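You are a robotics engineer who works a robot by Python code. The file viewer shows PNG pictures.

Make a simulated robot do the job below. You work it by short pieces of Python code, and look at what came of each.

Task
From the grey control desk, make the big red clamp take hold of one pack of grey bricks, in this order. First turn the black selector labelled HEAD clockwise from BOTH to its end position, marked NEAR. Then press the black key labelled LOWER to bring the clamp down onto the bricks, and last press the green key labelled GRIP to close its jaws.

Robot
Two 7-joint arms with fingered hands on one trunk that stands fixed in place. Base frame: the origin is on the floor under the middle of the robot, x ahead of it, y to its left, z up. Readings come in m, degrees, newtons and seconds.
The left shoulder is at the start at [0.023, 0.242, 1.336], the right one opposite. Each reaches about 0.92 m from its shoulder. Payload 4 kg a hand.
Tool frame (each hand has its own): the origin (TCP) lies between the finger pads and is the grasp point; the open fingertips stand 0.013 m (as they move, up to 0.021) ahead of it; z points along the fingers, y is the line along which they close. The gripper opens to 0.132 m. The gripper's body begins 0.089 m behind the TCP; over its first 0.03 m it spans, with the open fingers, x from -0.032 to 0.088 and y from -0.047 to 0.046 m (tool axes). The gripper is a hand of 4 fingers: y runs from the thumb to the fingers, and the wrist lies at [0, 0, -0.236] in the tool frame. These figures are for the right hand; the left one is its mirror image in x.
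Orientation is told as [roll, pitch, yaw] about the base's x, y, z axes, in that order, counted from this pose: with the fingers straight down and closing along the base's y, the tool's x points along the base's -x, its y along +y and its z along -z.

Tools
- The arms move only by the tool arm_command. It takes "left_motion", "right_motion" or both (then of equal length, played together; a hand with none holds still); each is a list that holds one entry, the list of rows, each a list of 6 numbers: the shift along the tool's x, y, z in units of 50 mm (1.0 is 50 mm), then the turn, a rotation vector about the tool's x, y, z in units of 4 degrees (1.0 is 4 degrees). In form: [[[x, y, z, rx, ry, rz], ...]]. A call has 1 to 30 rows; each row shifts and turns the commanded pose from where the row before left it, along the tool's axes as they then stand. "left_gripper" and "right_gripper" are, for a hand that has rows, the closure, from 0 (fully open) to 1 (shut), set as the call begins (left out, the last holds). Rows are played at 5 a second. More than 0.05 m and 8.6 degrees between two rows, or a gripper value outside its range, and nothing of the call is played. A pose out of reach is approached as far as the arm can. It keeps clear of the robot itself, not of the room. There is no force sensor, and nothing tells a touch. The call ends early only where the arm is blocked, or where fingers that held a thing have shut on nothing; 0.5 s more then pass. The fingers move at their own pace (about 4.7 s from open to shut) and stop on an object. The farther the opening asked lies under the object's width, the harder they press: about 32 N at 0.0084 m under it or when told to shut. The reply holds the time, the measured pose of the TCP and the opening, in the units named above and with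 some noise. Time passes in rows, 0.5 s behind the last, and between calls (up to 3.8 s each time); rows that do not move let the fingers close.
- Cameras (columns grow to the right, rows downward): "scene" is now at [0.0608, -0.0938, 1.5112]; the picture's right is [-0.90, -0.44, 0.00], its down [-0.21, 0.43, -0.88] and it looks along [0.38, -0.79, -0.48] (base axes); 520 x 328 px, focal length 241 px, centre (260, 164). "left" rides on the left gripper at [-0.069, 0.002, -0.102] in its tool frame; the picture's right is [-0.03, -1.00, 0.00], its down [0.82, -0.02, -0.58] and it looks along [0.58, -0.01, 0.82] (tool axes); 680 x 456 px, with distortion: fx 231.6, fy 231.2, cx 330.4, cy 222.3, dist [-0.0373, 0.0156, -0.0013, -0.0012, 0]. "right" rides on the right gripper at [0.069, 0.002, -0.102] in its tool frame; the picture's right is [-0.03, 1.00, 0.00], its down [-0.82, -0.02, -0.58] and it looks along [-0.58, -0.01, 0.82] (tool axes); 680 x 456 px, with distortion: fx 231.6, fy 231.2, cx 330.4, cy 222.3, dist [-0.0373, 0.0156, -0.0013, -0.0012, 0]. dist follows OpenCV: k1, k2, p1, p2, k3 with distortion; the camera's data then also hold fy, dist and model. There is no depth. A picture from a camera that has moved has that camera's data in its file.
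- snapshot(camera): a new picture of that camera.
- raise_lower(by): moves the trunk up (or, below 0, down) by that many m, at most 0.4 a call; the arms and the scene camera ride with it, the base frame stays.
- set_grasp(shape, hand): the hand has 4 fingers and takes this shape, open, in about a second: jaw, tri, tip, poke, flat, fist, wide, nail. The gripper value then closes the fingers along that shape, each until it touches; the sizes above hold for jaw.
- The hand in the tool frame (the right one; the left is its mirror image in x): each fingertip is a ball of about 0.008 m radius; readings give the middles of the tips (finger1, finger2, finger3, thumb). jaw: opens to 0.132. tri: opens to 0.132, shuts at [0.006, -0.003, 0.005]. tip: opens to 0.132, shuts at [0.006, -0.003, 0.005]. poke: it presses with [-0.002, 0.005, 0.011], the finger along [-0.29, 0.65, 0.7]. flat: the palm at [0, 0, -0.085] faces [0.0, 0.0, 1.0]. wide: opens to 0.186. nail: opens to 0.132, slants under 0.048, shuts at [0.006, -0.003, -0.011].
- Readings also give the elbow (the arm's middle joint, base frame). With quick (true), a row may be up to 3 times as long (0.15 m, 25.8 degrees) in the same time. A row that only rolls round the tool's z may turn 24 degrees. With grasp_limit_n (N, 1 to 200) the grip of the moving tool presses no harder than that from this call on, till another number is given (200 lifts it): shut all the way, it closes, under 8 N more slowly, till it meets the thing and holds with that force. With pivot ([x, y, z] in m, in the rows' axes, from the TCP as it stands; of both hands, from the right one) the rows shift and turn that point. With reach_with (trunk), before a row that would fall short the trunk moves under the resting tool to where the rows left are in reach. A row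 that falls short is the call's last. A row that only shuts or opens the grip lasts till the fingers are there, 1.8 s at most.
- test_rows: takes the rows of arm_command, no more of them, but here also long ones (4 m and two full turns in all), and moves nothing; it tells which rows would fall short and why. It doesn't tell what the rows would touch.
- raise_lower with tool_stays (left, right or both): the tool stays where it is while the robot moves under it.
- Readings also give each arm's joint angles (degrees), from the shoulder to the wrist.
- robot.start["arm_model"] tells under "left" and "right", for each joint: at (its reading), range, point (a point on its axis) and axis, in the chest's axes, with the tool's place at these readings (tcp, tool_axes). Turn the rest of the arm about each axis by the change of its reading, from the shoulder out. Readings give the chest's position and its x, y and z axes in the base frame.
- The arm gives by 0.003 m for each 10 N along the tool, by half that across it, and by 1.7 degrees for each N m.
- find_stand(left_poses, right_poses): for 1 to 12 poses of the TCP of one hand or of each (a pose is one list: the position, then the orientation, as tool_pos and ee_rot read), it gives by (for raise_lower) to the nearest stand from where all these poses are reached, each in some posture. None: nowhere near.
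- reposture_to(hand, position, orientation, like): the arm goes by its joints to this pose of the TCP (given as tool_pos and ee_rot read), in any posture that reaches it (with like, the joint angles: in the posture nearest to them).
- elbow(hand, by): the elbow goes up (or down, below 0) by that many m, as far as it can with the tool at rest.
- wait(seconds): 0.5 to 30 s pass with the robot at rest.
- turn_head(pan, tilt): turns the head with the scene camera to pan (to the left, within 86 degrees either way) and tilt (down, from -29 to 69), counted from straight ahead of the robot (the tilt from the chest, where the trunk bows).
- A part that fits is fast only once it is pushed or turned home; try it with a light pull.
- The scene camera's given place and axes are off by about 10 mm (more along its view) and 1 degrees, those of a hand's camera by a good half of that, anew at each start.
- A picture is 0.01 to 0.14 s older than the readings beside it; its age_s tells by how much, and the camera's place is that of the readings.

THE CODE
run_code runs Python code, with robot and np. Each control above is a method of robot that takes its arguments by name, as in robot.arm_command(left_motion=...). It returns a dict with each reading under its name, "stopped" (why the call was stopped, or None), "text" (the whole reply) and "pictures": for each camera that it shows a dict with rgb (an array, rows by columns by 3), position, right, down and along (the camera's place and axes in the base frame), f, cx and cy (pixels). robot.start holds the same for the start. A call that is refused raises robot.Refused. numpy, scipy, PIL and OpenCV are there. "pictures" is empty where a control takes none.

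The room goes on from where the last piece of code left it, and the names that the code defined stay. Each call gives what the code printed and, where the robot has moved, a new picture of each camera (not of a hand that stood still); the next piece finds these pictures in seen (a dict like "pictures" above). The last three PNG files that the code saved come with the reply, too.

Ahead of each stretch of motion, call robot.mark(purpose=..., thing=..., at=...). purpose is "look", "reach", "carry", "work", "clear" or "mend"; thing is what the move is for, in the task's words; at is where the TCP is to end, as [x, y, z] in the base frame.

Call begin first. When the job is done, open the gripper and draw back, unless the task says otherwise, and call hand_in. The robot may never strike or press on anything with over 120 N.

Request:
begin()

```text
The code runs in /workdir/runs/start0.
clock: 0.0
left_tool_pos: [0.4674, -0.0611, 1.2417]
left_ee_rot: [0.0, 0.0, -0.1]
left_finger_gap: 0.1317
left_shape: jaw
left_fingertips: [[-0.0174, 0.0737, 0.0047], [0.0179, 0.0744, 0.005], [0.018, -0.0744, 0.0054], [-0.0177, -0.0739, 0.0045]]
left_joint angles: [102.9, 5.4, -82.2, 81.3, -79.2, 100.5, -12.2]
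left_elbow: [0.3692, 0.246, 1.4154]
right_tool_pos: [0.322, -0.3437, 1.2698]
right_ee_rot: [0.0, 0.0, 0.0]
right_finger_gap: 0.1317
right_shape: jaw
right_fingertips: [[0.0182, 0.0743, 0.0049], [-0.0178, 0.0739, 0.0049], [-0.0186, -0.0742, 0.005], [0.0184, -0.0736, 0.0043]]
right_joint angles: [-4.6, 117.3, 24.8, 127.1, -57.5, 87.3, 133.8]
right_elbow: [0.0683, -0.5515, 1.5037]
trunk travel left (down, up): [-0.562, 0.193]
chest position: [0.0043, -0.0005, 1.3361]
chest axes: [[0.9999, 0.0, -0.0129], [0.0, 1.0, 0.0001], [0.0129, -0.0001, 0.9999]]
head pan, tilt: [-64.2, 28.8]
at 0 s; pictures: scene, right, left
```

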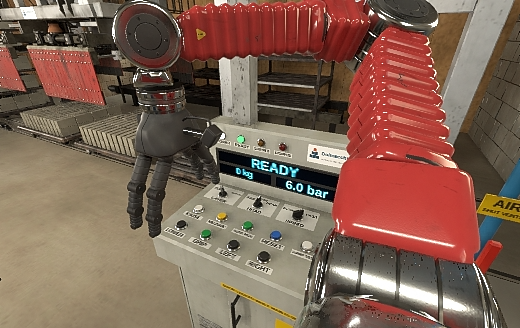

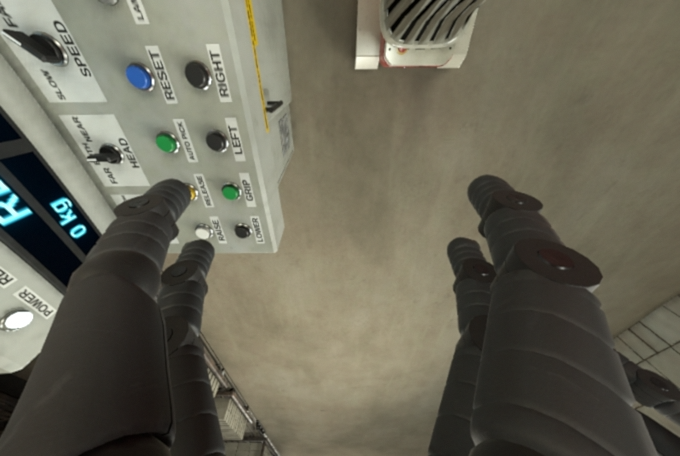

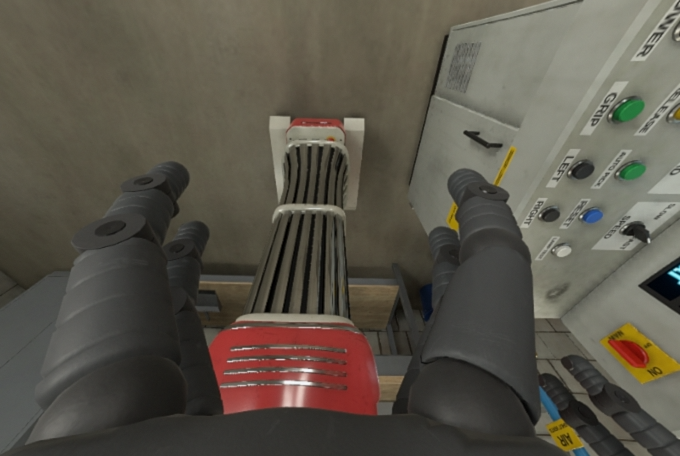

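```python
from PIL import Image
import json
S=robot.start
print([k for k in S])
for c,p in S['pictures'].items():
    print(c,{k:(v if k!='rgb' else v.shape) for k,v in p.items()})
    im=Image.fromarray(p['rgb'])
    im.resize((im.width*3,im.height*3),Image.LANCZOS).save(f'{c}0.png')
print(json.dumps(S['arm_model']))
```

```text
['stopped', 'text', 'clock', 'left_tool_pos', 'left_ee_rot', 'left_finger_gap', 'left_shape', 'left_fingertips', 'left_joint angles', 'left_elbow', 'right_tool_pos', 'right_ee_rot', 'right_finger_gap', 'right_shape', 'right_fingertips', 'right_joint angles', 'right_elbow', 'trunk travel left (down, up)', 'chest position', 'chest axes', 'head pan, tilt', 'pictures', 'arm_model']
scene {'position': array([ 0.0608, -0.0938,  1.5112]), 'right': array([-9.003e-01, -4.353e-01,  6.000e-04]), 'down': array([-0.2106,  0.4344, -0.8757]), 'along': array([ 0.3809, -0.7885, -0.4828]), 'f': 240.7, 'cx': 260.0, 'cy': 164.0, 'age_s': 0.016, 'rgb': (328, 520, 3)}
right {'position': array([ 0.2531, -0.3419,  1.3716]), 'right': array([0.0263, 0.9996, 0.0018]), 'down': array([ 0.8158, -0.0225,  0.5779]), 'along': array([ 0.5778, -0.0137, -0.8161]), 'f': 231.6, 'cx': 330.4, 'cy': 222.3, 'fy': 231.2, 'dist': array([-0.0373,  0.0156, -0.0013, -0.0012,  0.    ]), 'model': 'radial', 'age_s': 0.032, 'rgb': (456, 680, 3)}
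left {'position': array([ 0.5357, -0.0601,  1.3449]), 'right': array([ 2.510e-02, -9.997e-01,  7.000e-04]), 'down': array([-0.8153, -0.0202,  0.5787]), 'along': array([-0.5785, -0.0151, -0.8156]), 'f': 231.6, 'cx': 330.4, 'cy': 222.3, 'fy': 231.2, 'dist': array([-0.0373,  0.0156, -0.0013, -0.0012,  0.    ]), 'model': 'radial', 'age_s': 0.014, 'rgb': (456, 680, 3)}
{"left": {"at": [102.91, 5.42, -82.21, 81.33, -79.15, 100.5, -12.25], "range": [[-66.0, 170.0], [-23.0, 147.0], [-147.0, 147.0], [2.0, 144.0], [-164.0, 164.0], [-115.0, 115.0], [-172.0, 172.0]], "point": [[0.019, 0.1705, 0.0015], [0.019, 0.2425, 0.0015], [0.122, 0.2525, 0.0252], [0.364, 0.2454, 0.0851], [0.4148, 0.1525, 0.1105], [0.4606, -0.0607, 0.1516], [0.4613, -0.0607, 0.0966]], "axis": [[0.0, -1.0, 0.0001], [-0.2241, 0.0001, 0.9746], [-0.9702, -0.0944, -0.2231], [0.2345, -0.135, -0.9627], [-0.2063, 0.9609, -0.185], [0.9771, 0.2122, 0.0127], [-0.0131, 0.0001, 0.9999]], "slides": [false, false, false, false, false, false, false], "tcp": [0.4637, -0.0608, -0.0848], "tool_axes": [[-0.9999, -0.0001, -0.0131], [-0.0001, 1.0, -0.0001], [0.0131, -0.0001, -0.9999]]}, "right": {"at": [-4.65, 117.3, 24.78, 127.14, -57.51, 87.25, 133.76], "range": [[-66.0, 170.0], [-23.0, 147.0], [-147.0, 147.0], [2.0, 144.0], [-164.0, 164.0], [-115.0, 115.0], [-172.0, 172.0]], "point": [[0.019, -0.1703, 0.0015], [0.019, -0.2423, 0.0015], [0.023, -0.3366, 0.05], [0.0609, -0.5506, 0.1724], [0.1547, -0.4968, 0.1852], [0.3152, -0.3437, 0.1767], [0.316, -0.3437, 0.1217]], "axis": [[0.0, -1.0, 0.0001], [-0.9968, 0.0, 0.0803], [0.0368, -0.8886, 0.4573], [-0.3531, 0.4165, 0.8378], [0.7231, 0.6897, -0.0382], [-0.6905, 0.7233, -0.0095], [0.0136, -0.0001, -0.9999]], "slides": [false, false, false, false, false, false, false], "tcp": [0.3184, -0.3437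, -0.0596], "tool_axes": [[-0.9999, 0.0016, -0.0136], [0.0016, 1.0, 0.0], [0.0136, -0.0001, -0.9999]]}}
at 0 s; pictures: scene0.png
```

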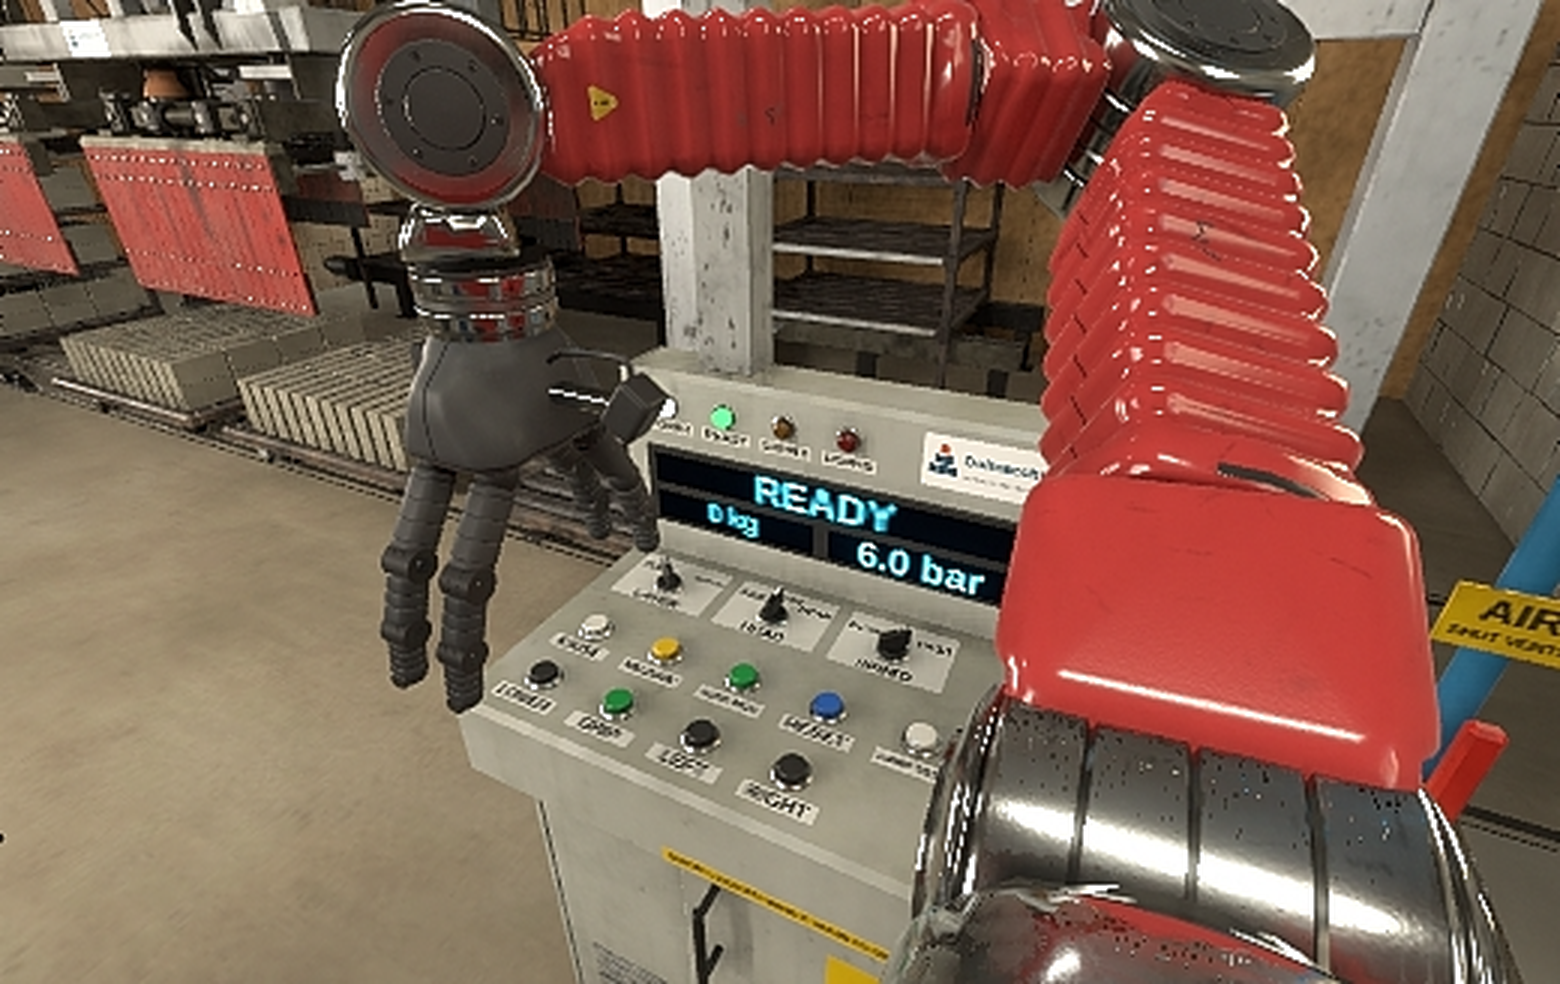

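View /workdir/runs/start0/right0.png

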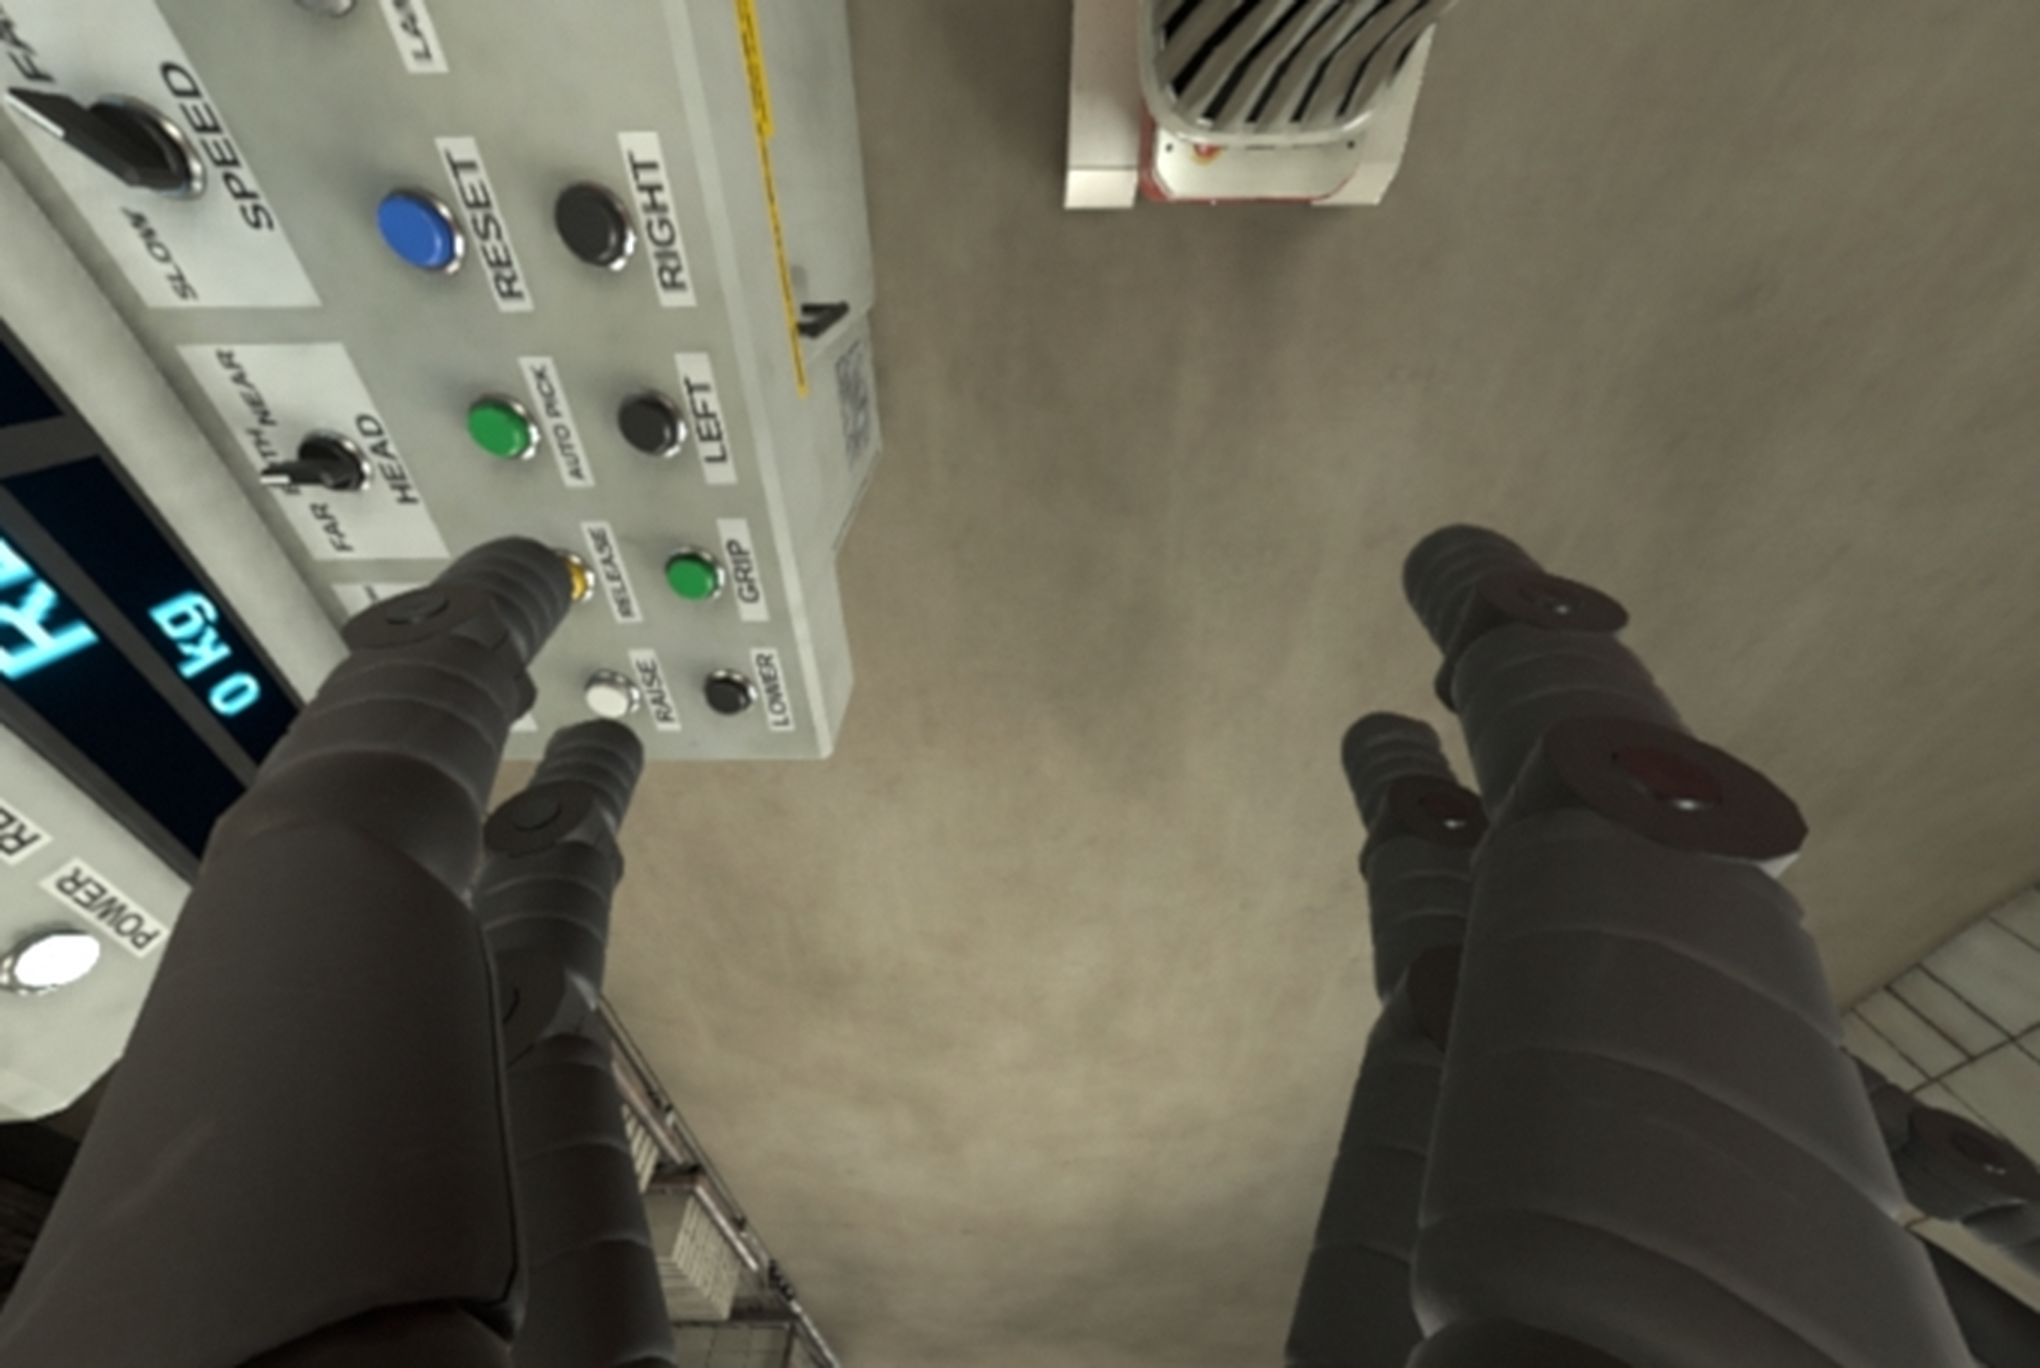

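View /workdir/runs/start0/left0.png

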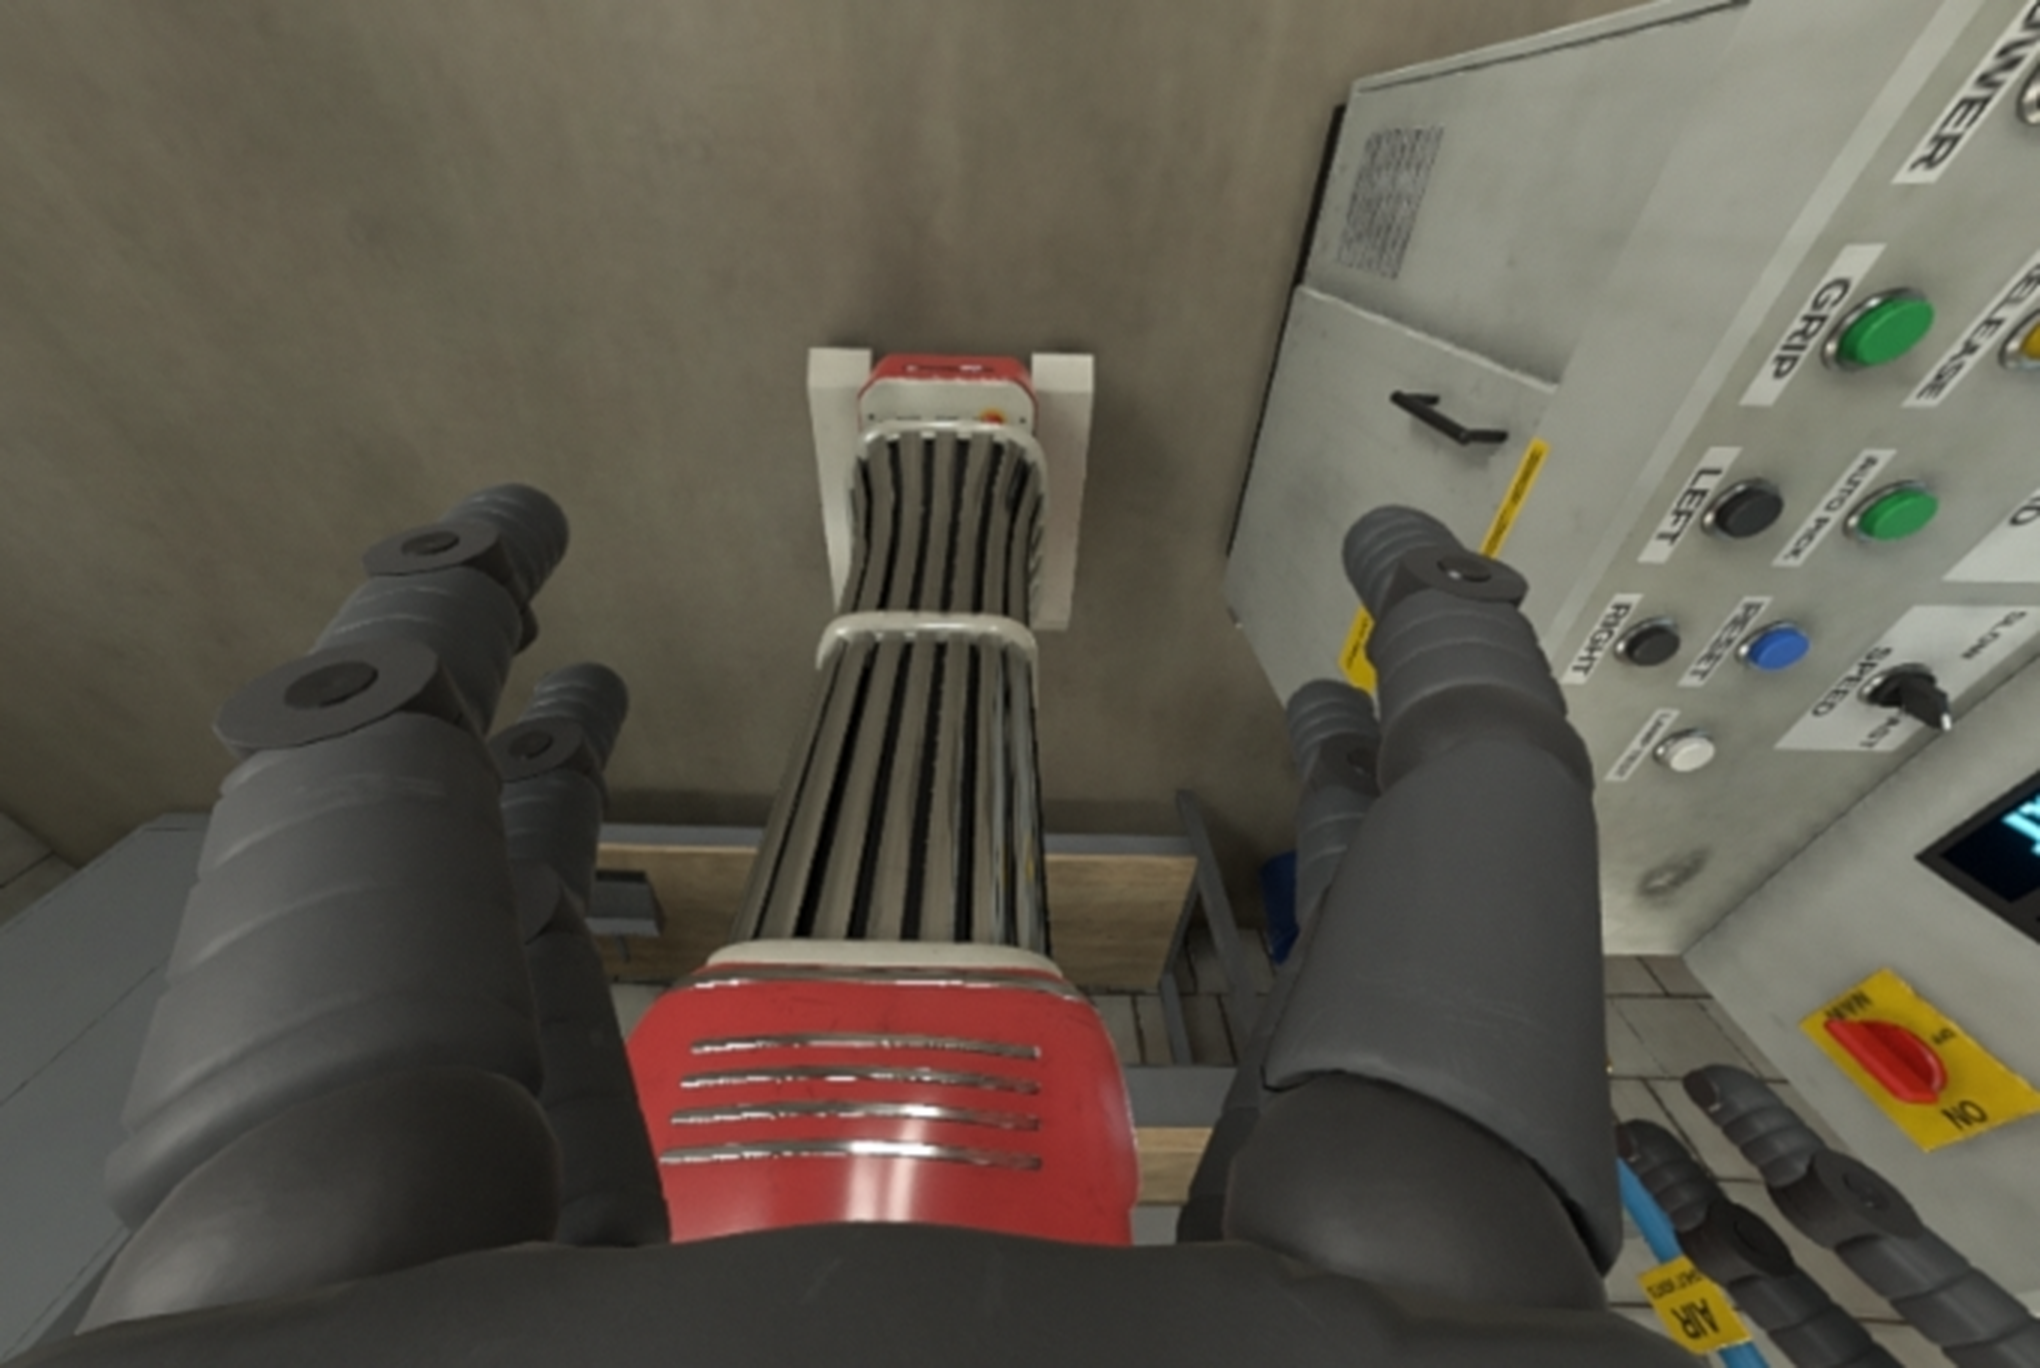

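```python
import cv2
from scipy.spatial.transform import Rotation as Rot
from scipy.optimize import least_squares
np.set_printoptions(precision=4,suppress=True,linewidth=160)
P0=S['pictures']
def camR(p):
    M=np.array([p['right'],p['down'],p['along']]).T
    u,_,v=np.linalg.svd(M); return u@v
def Kof(p): return np.array([[p['f'],0,p['cx']],[0,p.get('fy',p['f']),p['cy']],[0,0,1.]])
def Dof(p): return np.array(p.get('dist',np.zeros(5)),float)
def ray(p,uv):
    n=cv2.undistortPointsIter(np.array([[uv]],float),Kof(p),Dof(p),None,None,(3,100,1e-10))[0,0]
    d=camR(p)@np.array([n[0],n[1],1]); return np.array(p['position']),d/np.linalg.norm(d)
def proj(p,X):
    X=np.atleast_2d(X); Xc=(X-np.array(p['position']))@camR(p)
    return cv2.projectPoints(Xc.astype(float),np.zeros(3),np.zeros(3),Kof(p),Dof(p))[0][:,0]
def tri(obs):
    A=np.zeros((3,3));b=np.zeros(3)
    rs=[ray(p,uv) for p,uv in obs]
    for o,d in rs:
        M=np.eye(3)-np.outer(d,d);A+=M;b+=M@o
    X=np.linalg.solve(A,b)
    return X,[float(np.linalg.norm(np.cross(X-o,d))) for o,d in rs]
def crop(p,box,k,name):
    im=Image.fromarray(p['rgb']).crop(box)
    im=im.resize((im.width*k,im.height*k),Image.BICUBIC); im.save(name); return im
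px={'scene':dict(LOWER=(542,671),GRIP=(617,701),LEFT=(701,734),RIGHT=(792,769),RAISE=(595,625),RELEASE=(665,649),AUTO=(743,676),RESET=(827,705),LAMP=(920,736)),
'right':dict(LOWER=(726,693),GRIP=(689,577),LEFT=(645,425),RIGHT=(586,224),RAISE=(606,695),AUTO=(495,427),RESET=(411,228)),
'left':dict(GRIP=(1892,329),LEFT=(1751,508),RIGHT=(1655,642),AUTO=(1904,514),RESET=(1783,648),LAMP=(1693,753))}
keys={}
for k in px['scene']:
    obs=[(P0[c],np.array(px[c][k])/3) for c in px if k in px[c]]
    if len(obs)>1:
        X,e=tri(obs);keys[k]=X;print(k,X,np.array(e))
crop(P0['right'],(50,105,160,195),10,'a.png')
crop(P0['scene'],(195,175,330,240),10,'b.png')
crop(P0['right'],(0,0,120,110),9,'c.png')
```

```text
LOWER [ 0.6506 -0.6034  0.8477] [0.0026 0.0026]
GRIP [ 0.4816 -0.5578  0.9252] [0.0118 0.0073 0.0047]
LEFT [ 0.3756 -0.5608  0.919 ] [0.0102 0.0059 0.0046]
RIGHT [ 0.2681 -0.5618  0.9173] [0.0093 0.0053 0.0046]
RAISE [ 0.6835 -0.7493  0.8055] [0.0047 0.0047]
AUTO [ 0.374  -0.6542  0.9241] [0.0112 0.0068 0.005 ]
RESET [ 0.2679 -0.6546  0.9229] [0.0105 0.0068 0.0047]
LAMP [ 0.1651 -0.6478  0.9255] [0.006 0.006]
at 0 s; pictures: a.png, b.png, c.png
```

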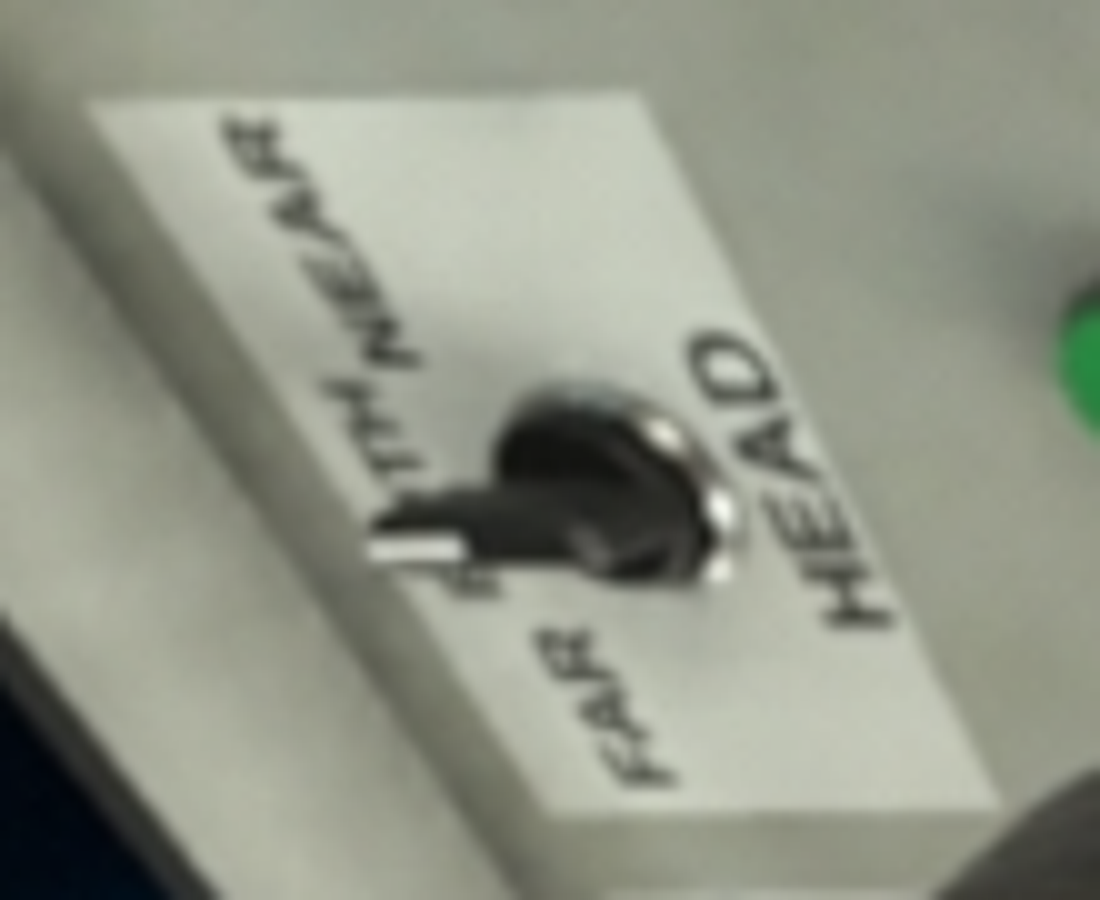

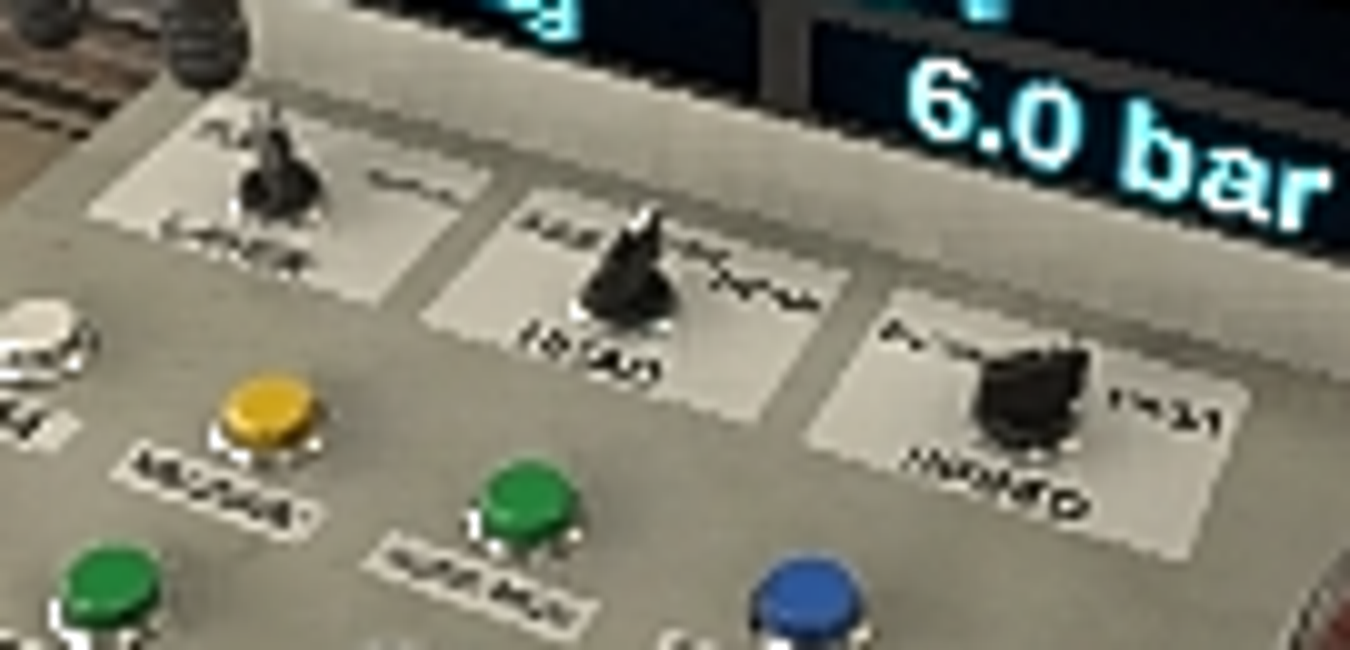

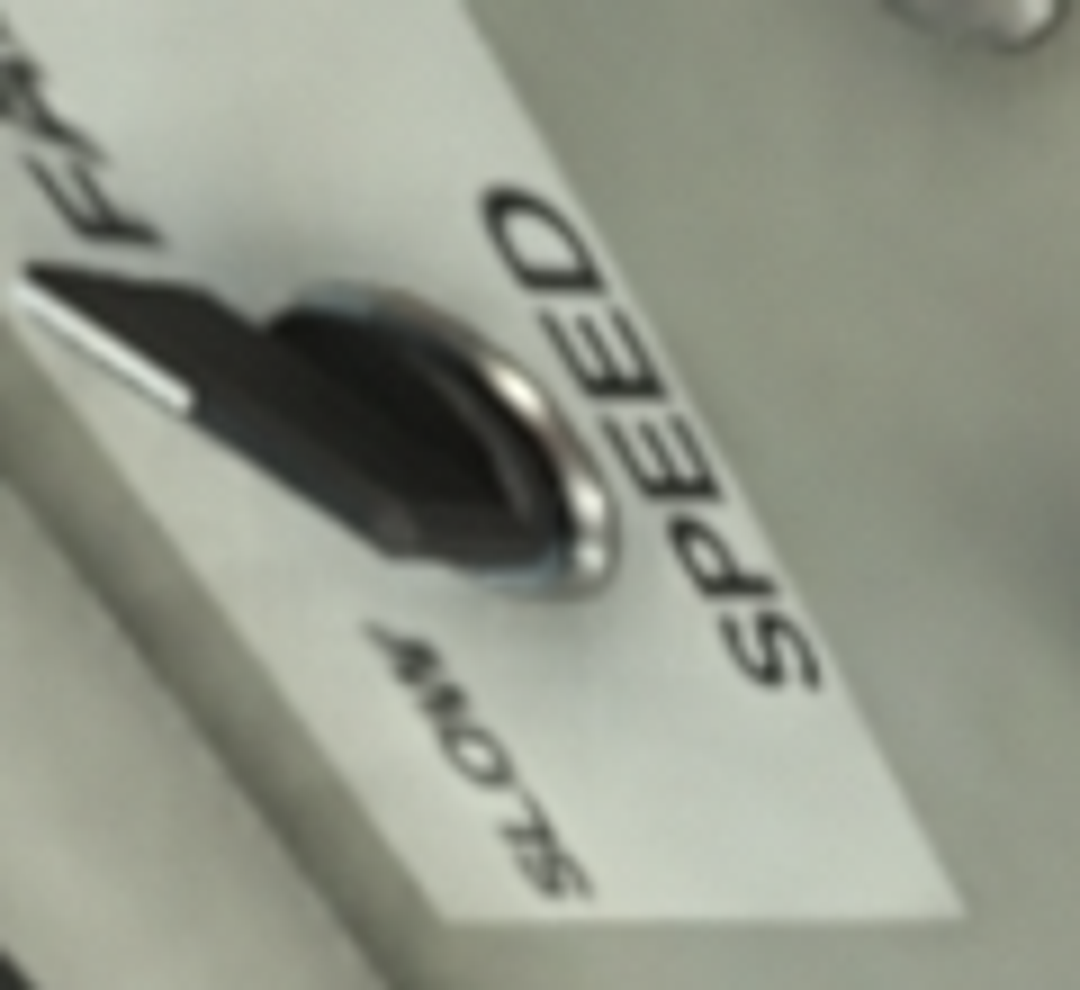

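```python
crop(P0['right'],(110,30,290,260),6,'a.png')
crop(P0['left'],(510,60,680,270),6,'b.png')
crop(P0['scene'],(150,175,330,290),8,'c.png')
```

```text
at 0 s; pictures: a.png, b.png, c.png
```

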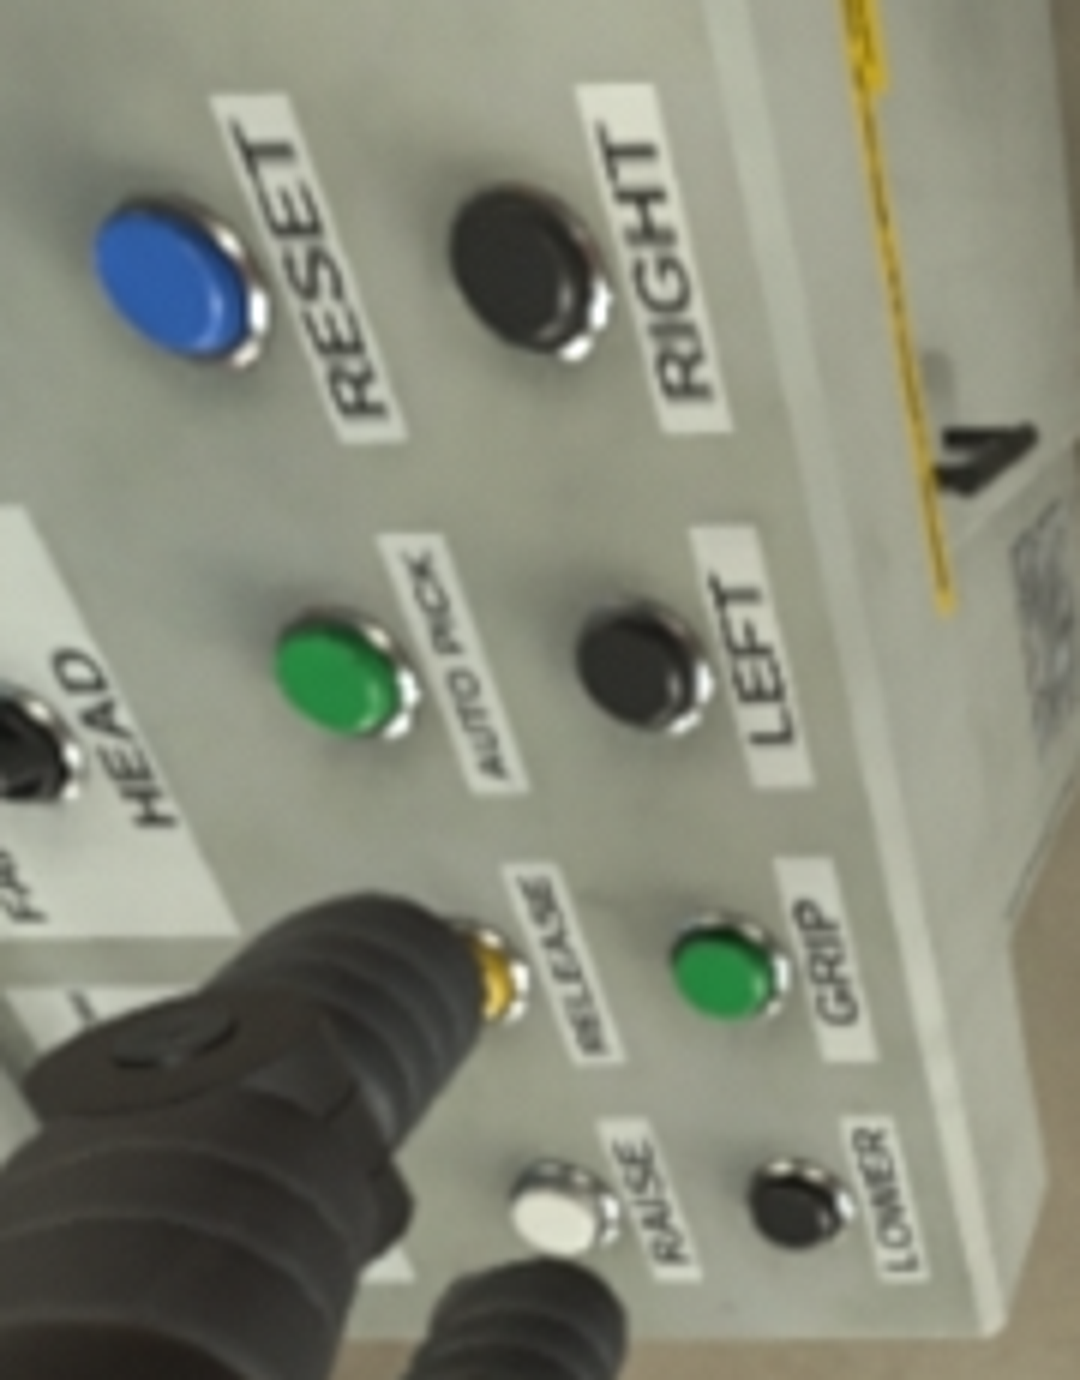

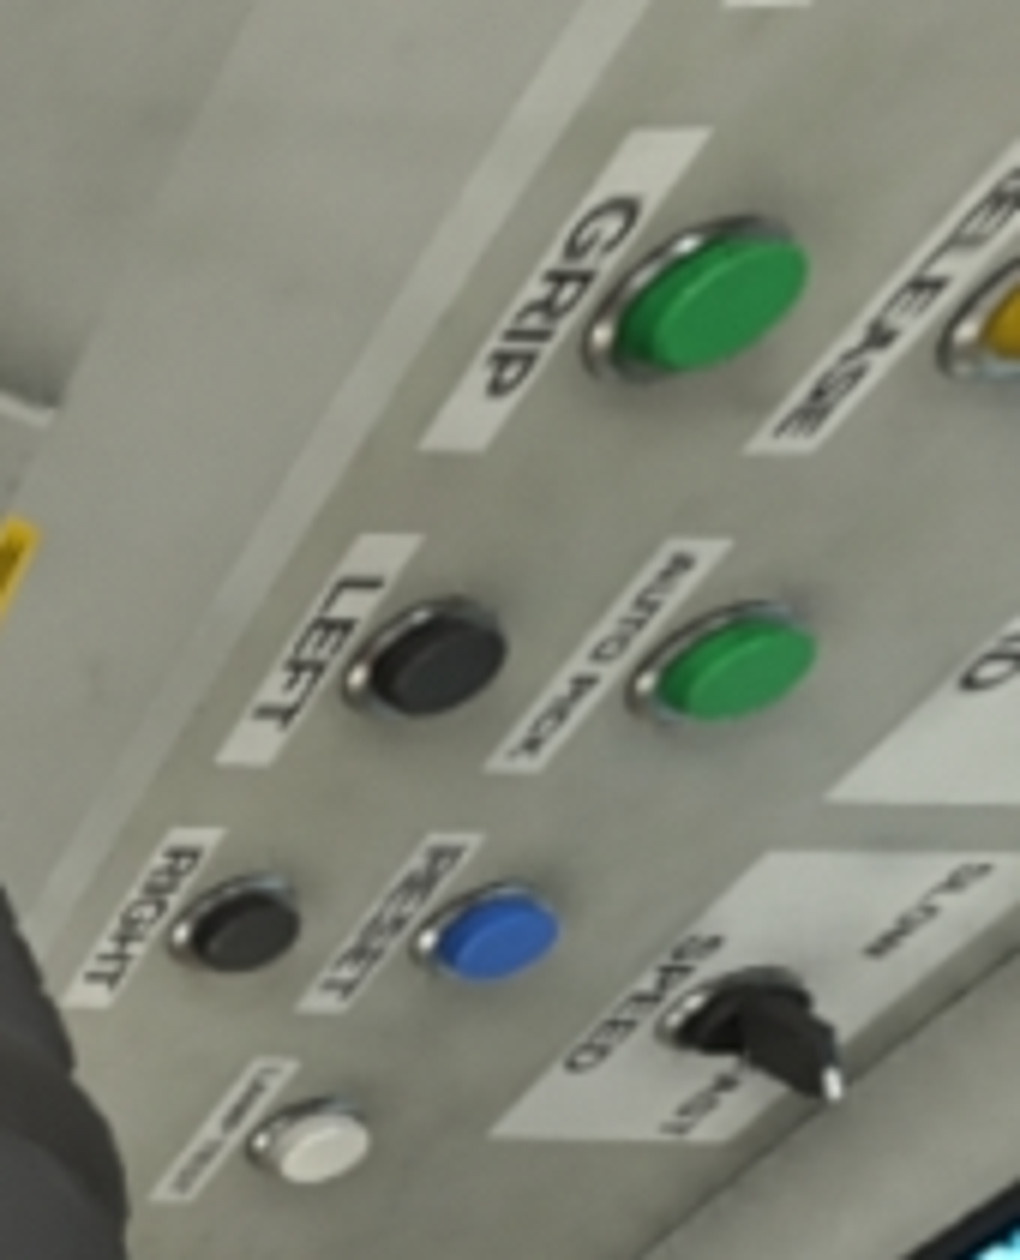

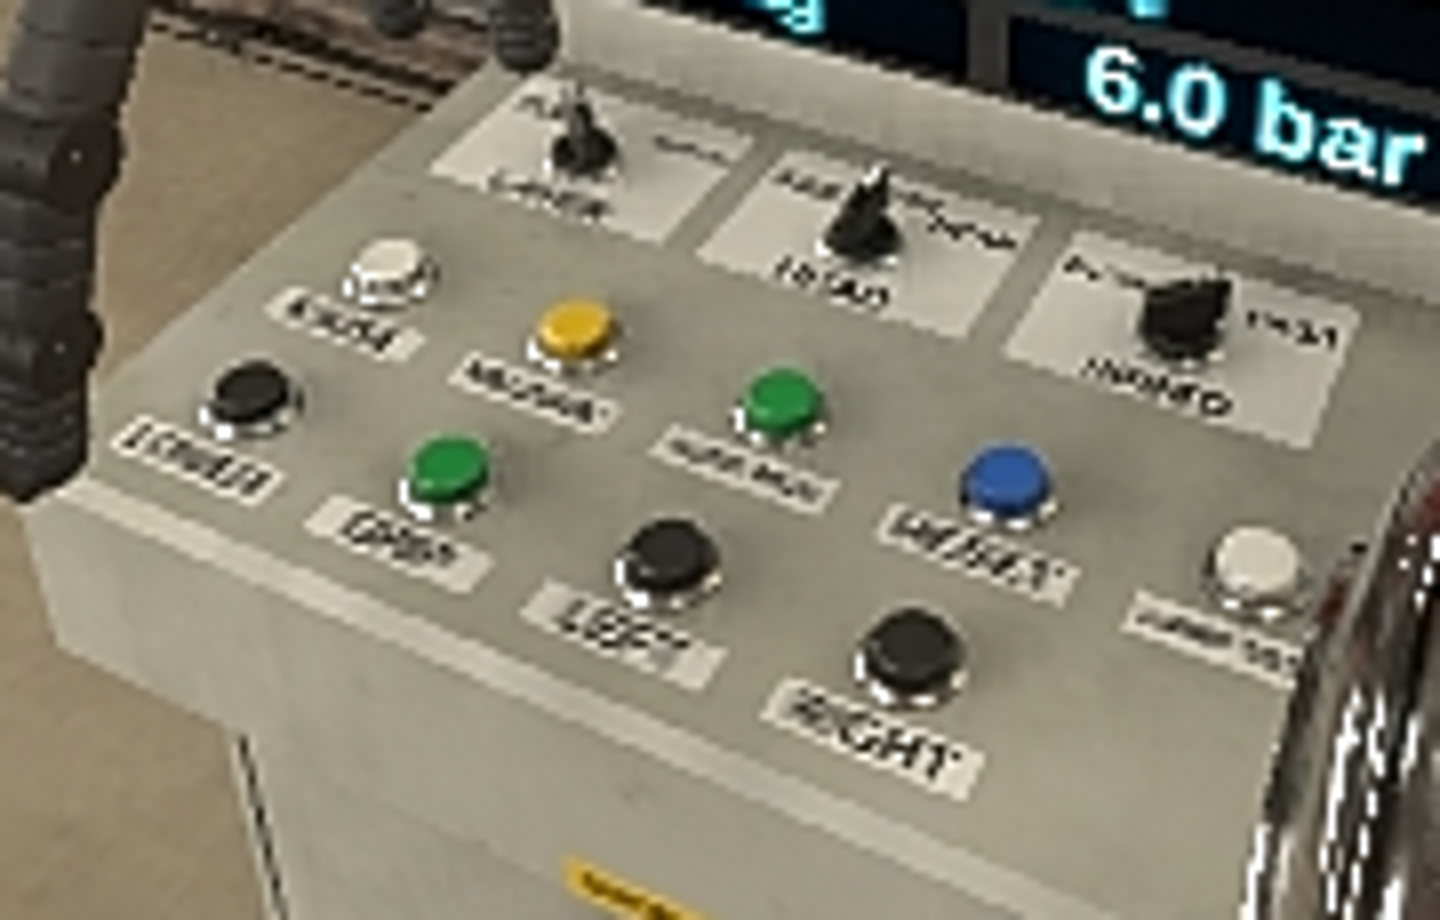

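```python
OB={'right':{},'left':{},'scene':{}}
def add(c,org,k,d):
    for n,v in d.items():
        if isinstance(v,dict):
            for cn,uv in v.items(): OB[c][n+'_'+cn]=np.array(org)+np.array(uv)/k
        else: OB[c][n]=np.array(org)+np.array(v)/k
add('right',(110,30),6,dict(RESET=dict(TR=(210,96),BR=(287,94),TL=(340,443),BL=(408,440)),RIGHT=dict(TR=(575,86),BR=(652,84),TL=(664,434),BL=(733,431)),
AUTO=dict(TR=(377,536),BR=(441,534),TL=(472,795),BL=(529,793)),LEFT=dict(TR=(690,528),BR=(753,526),TL=(756,788),BL=(813,786)),
RELEASE=dict(TR=(501,865),BR=(555,864),TL=(575,1065),BL=(626,1063)),GRIP=dict(TR=(774,860),BR=(830,858),TL=(827,1062),BL=(878,1061)),
RAISE=dict(TR=(597,1121),BR=(645,1120),TL=(657,1280),BL=(702,1280)),LOWER=dict(TR=(842,1117),BR=(891,1117),TL=(884,1280),BL=(929,1280)),
kRESET=(158,280),kRIGHT=(510,270),kAUTO=(328,680),kLEFT=(629,673),kGRIP=(717,977),kLOWER=(790,1212),kRAISE=(551,1217)))
add('right',(50,105),10,dict(HEAD=dict(TR=(85,100),BR=(640,92),TL=(550,815),BL=(1003,808))))
add('right',(0,0),9,dict(SPEED=dict(TL=(447,922),BL=(968,915))))
add('left',(510,60),6,dict(GRIP=dict(BL=(636,130),TL=(714,128),BR=(418,449),TR=(483,451)),LEFT=dict(BL=(362,534),TL=(424,535),BR=(215,764),TR=(268,765)),
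RIGHT=dict(BL=(176,828),TL=(227,829),BR=(62,1007),TR=(108,1008)),RELEASE=dict(BR=(743,453),TR=(808,454)),AUTO=dict(BL=(675,540),TL=(735,540),BR=(484,771),TR=(537,772)),
RESET=dict(BL=(436,834),TL=(486,835),BR=(295,1012),TR=(340,1013)),HEAD=dict(BR=(824,799)),SPEED=dict(BL=(768,850),BR=(488,1136),TR=(722,1142)),
kGRIP=(728,302),kLEFT=(448,664),kRIGHT=(250,932),kAUTO=(749,670),kRESET=(506,939),kLAMP=(325,1150)))
add('scene',(150,175),8,dict(LOWER=dict(TL=(138,415),TR=(287,470),BR=(260,503),BL=(110,445)),GRIP=dict(TL=(332,494),TR=(496,560),BR=(470,594),BL=(303,526)),
LEFT=dict(TL=(545,580),TR=(728,652),BR=(705,692),BL=(518,615)),RIGHT=dict(TL=(785,676),TR=(986,756),BR=(967,803),BL=(760,716)),
RESET=dict(TL=(897,503),TR=(1082,570),BR=(1063,608),BL=(876,535)),AUTO=dict(TL=(672,425),TR=(840,484),BR=(820,515),BL=(650,453)),
HEAD=dict(TL=(786,148),TR=(1042,217),BR=(966,339),BL=(695,255)),SPEED=dict(TL=(1075,229),TR=(1362,309),BR=(1310,449),BL=(1003,351)),
kLOWER=(250,386),kGRIP=(448,462),kLEFT=(670,548),kRIGHT=(912,642),kRAISE=(389,260),kAUTO=(783,395),kRESET=(1008,473),kLAMP=(1256,558)))
def adj(p,d):
    q=dict(p);R=camR(p);R2=R@Rot.from_rotvec(d[3:]).as_matrix()
    q['position']=np.array(p['position'])+R@d[:3];q['right'],q['down'],q['along']=R2.T;return q
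def hit(p,uv,z):
    o,d=ray(p,uv);return o+d*(z-o[2])/d[2]
def bundle(views,verbose=True):
    # views: list of (camname,pic,obs)
    names=sorted({n for _,_,o in views for n in o})
    names=[n for n in names if sum(n in o for _,_,o in views)>1]
    x0=np.zeros(22+2*len(names));x0[18]=0.91;x0[21]=0.012
    for i,n in enumerate(names):
        c,p,o=[v for v in views if n in v[2]][0];x0[22+2*i:24+2*i]=hit(p,o[n],0.91)[:2]
    ci={'scene':0,'right':1,'left':2}
    def pts(x):
        xy=x[22:].reshape(-1,2);z=x[18]+x[19]*(xy[:,0]-.4)+x[20]*(xy[:,1]+.65)+x[21]*np.array([n[0]=='k' for n in names])
        return np.c_[xy,z]
    def res(x):
        X=pts(x);r=[]
        for c,p,o in views:
            q=adj(p,x[6*ci[c]:6*ci[c]+6]);idx=[i for i,n in enumerate(names) if n in o]
            r.append(((proj(q,X[idx])-np.array([o[names[i]] for i in idx]))/0.4).ravel())
        for c,i in ci.items():
            s=1 if c=='scene' else .55
            r.append(x[6*i:6*i+3]/(.007*s));r.append(x[6*i+3:6*i+6]/(np.radians(.7)*s))
        return np.concatenate(r)
    s=least_squares(res,x0);x=s.x
    cov=np.linalg.inv(s.jac.T@s.jac);sd=np.sqrt(np.diag(cov))
    if verbose:
        print('rms',np.sqrt(np.mean(s.fun**2)))
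        for c,i in ci.items(): print(c,x[6*i:6*i+3],np.degrees(x[6*i+3:6*i+6]))
        print('plane',x[18:22],sd[18:22],'pt sd',sd[22:24])
    return {c:x[6*i:6*i+6] for c,i in ci.items()},x[18:22],dict(zip(names,pts(x)))
views=[(c,P0[c],OB[c]) for c in OB]
DL,PL,PT=bundle(views)
for n,X in PT.items():
    if n[0]=='k' or n[:4] in('HEAD','SPEE','GRIP'):print(n,X)
```

```text
rms 0.5276816333323195
scene [ 0.0031 -0.0087  0.0006] [0.2491 0.336  0.5603]
right [ 0.0014 -0.002   0.0032] [ 0.242   0.001  -0.3279]
left [-0.0003  0.0009 -0.0012] [ 0.1178 -0.0963  0.1514]
plane [0.9215 0.0229 0.0007 0.008 ] [0.0073 0.0073 0.0079 0.0006] pt sd [0.0038 0.0068]
GRIP_BL [ 0.5187 -0.5129  0.9243]
GRIP_BR [ 0.4383 -0.5135  0.9225]
GRIP_TL [ 0.5189 -0.5321  0.9243]
GRIP_TR [ 0.4384 -0.5328  0.9225]
HEAD_BL [ 0.4621 -0.732   0.9229]
HEAD_BR [ 0.3218 -0.7347  0.9197]
HEAD_TL [ 0.462  -0.8317  0.9228]
HEAD_TR [ 0.3212 -0.834   0.9196]
SPEED_BL [ 0.3013 -0.7341  0.9192]
SPEED_BR [ 0.1594 -0.7371  0.9159]
SPEED_TL [ 0.3016 -0.8346  0.9191]
SPEED_TR [ 0.1587 -0.8365  0.9158]
kAUTO [ 0.373  -0.6577  0.9289]
kGRIP [ 0.4795 -0.5608  0.9314]
kLAMP [ 0.1601 -0.6593  0.924 ]
kLEFT [ 0.3735 -0.561   0.929 ]
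kLOWER [ 0.5829 -0.5589  0.9338]
kRAISE [ 0.5833 -0.6556  0.9337]
kRESET [ 0.2658 -0.6591  0.9265]
kRIGHT [ 0.2661 -0.5617  0.9265]
at 0 s; pictures: none, as the robot has not moved
```

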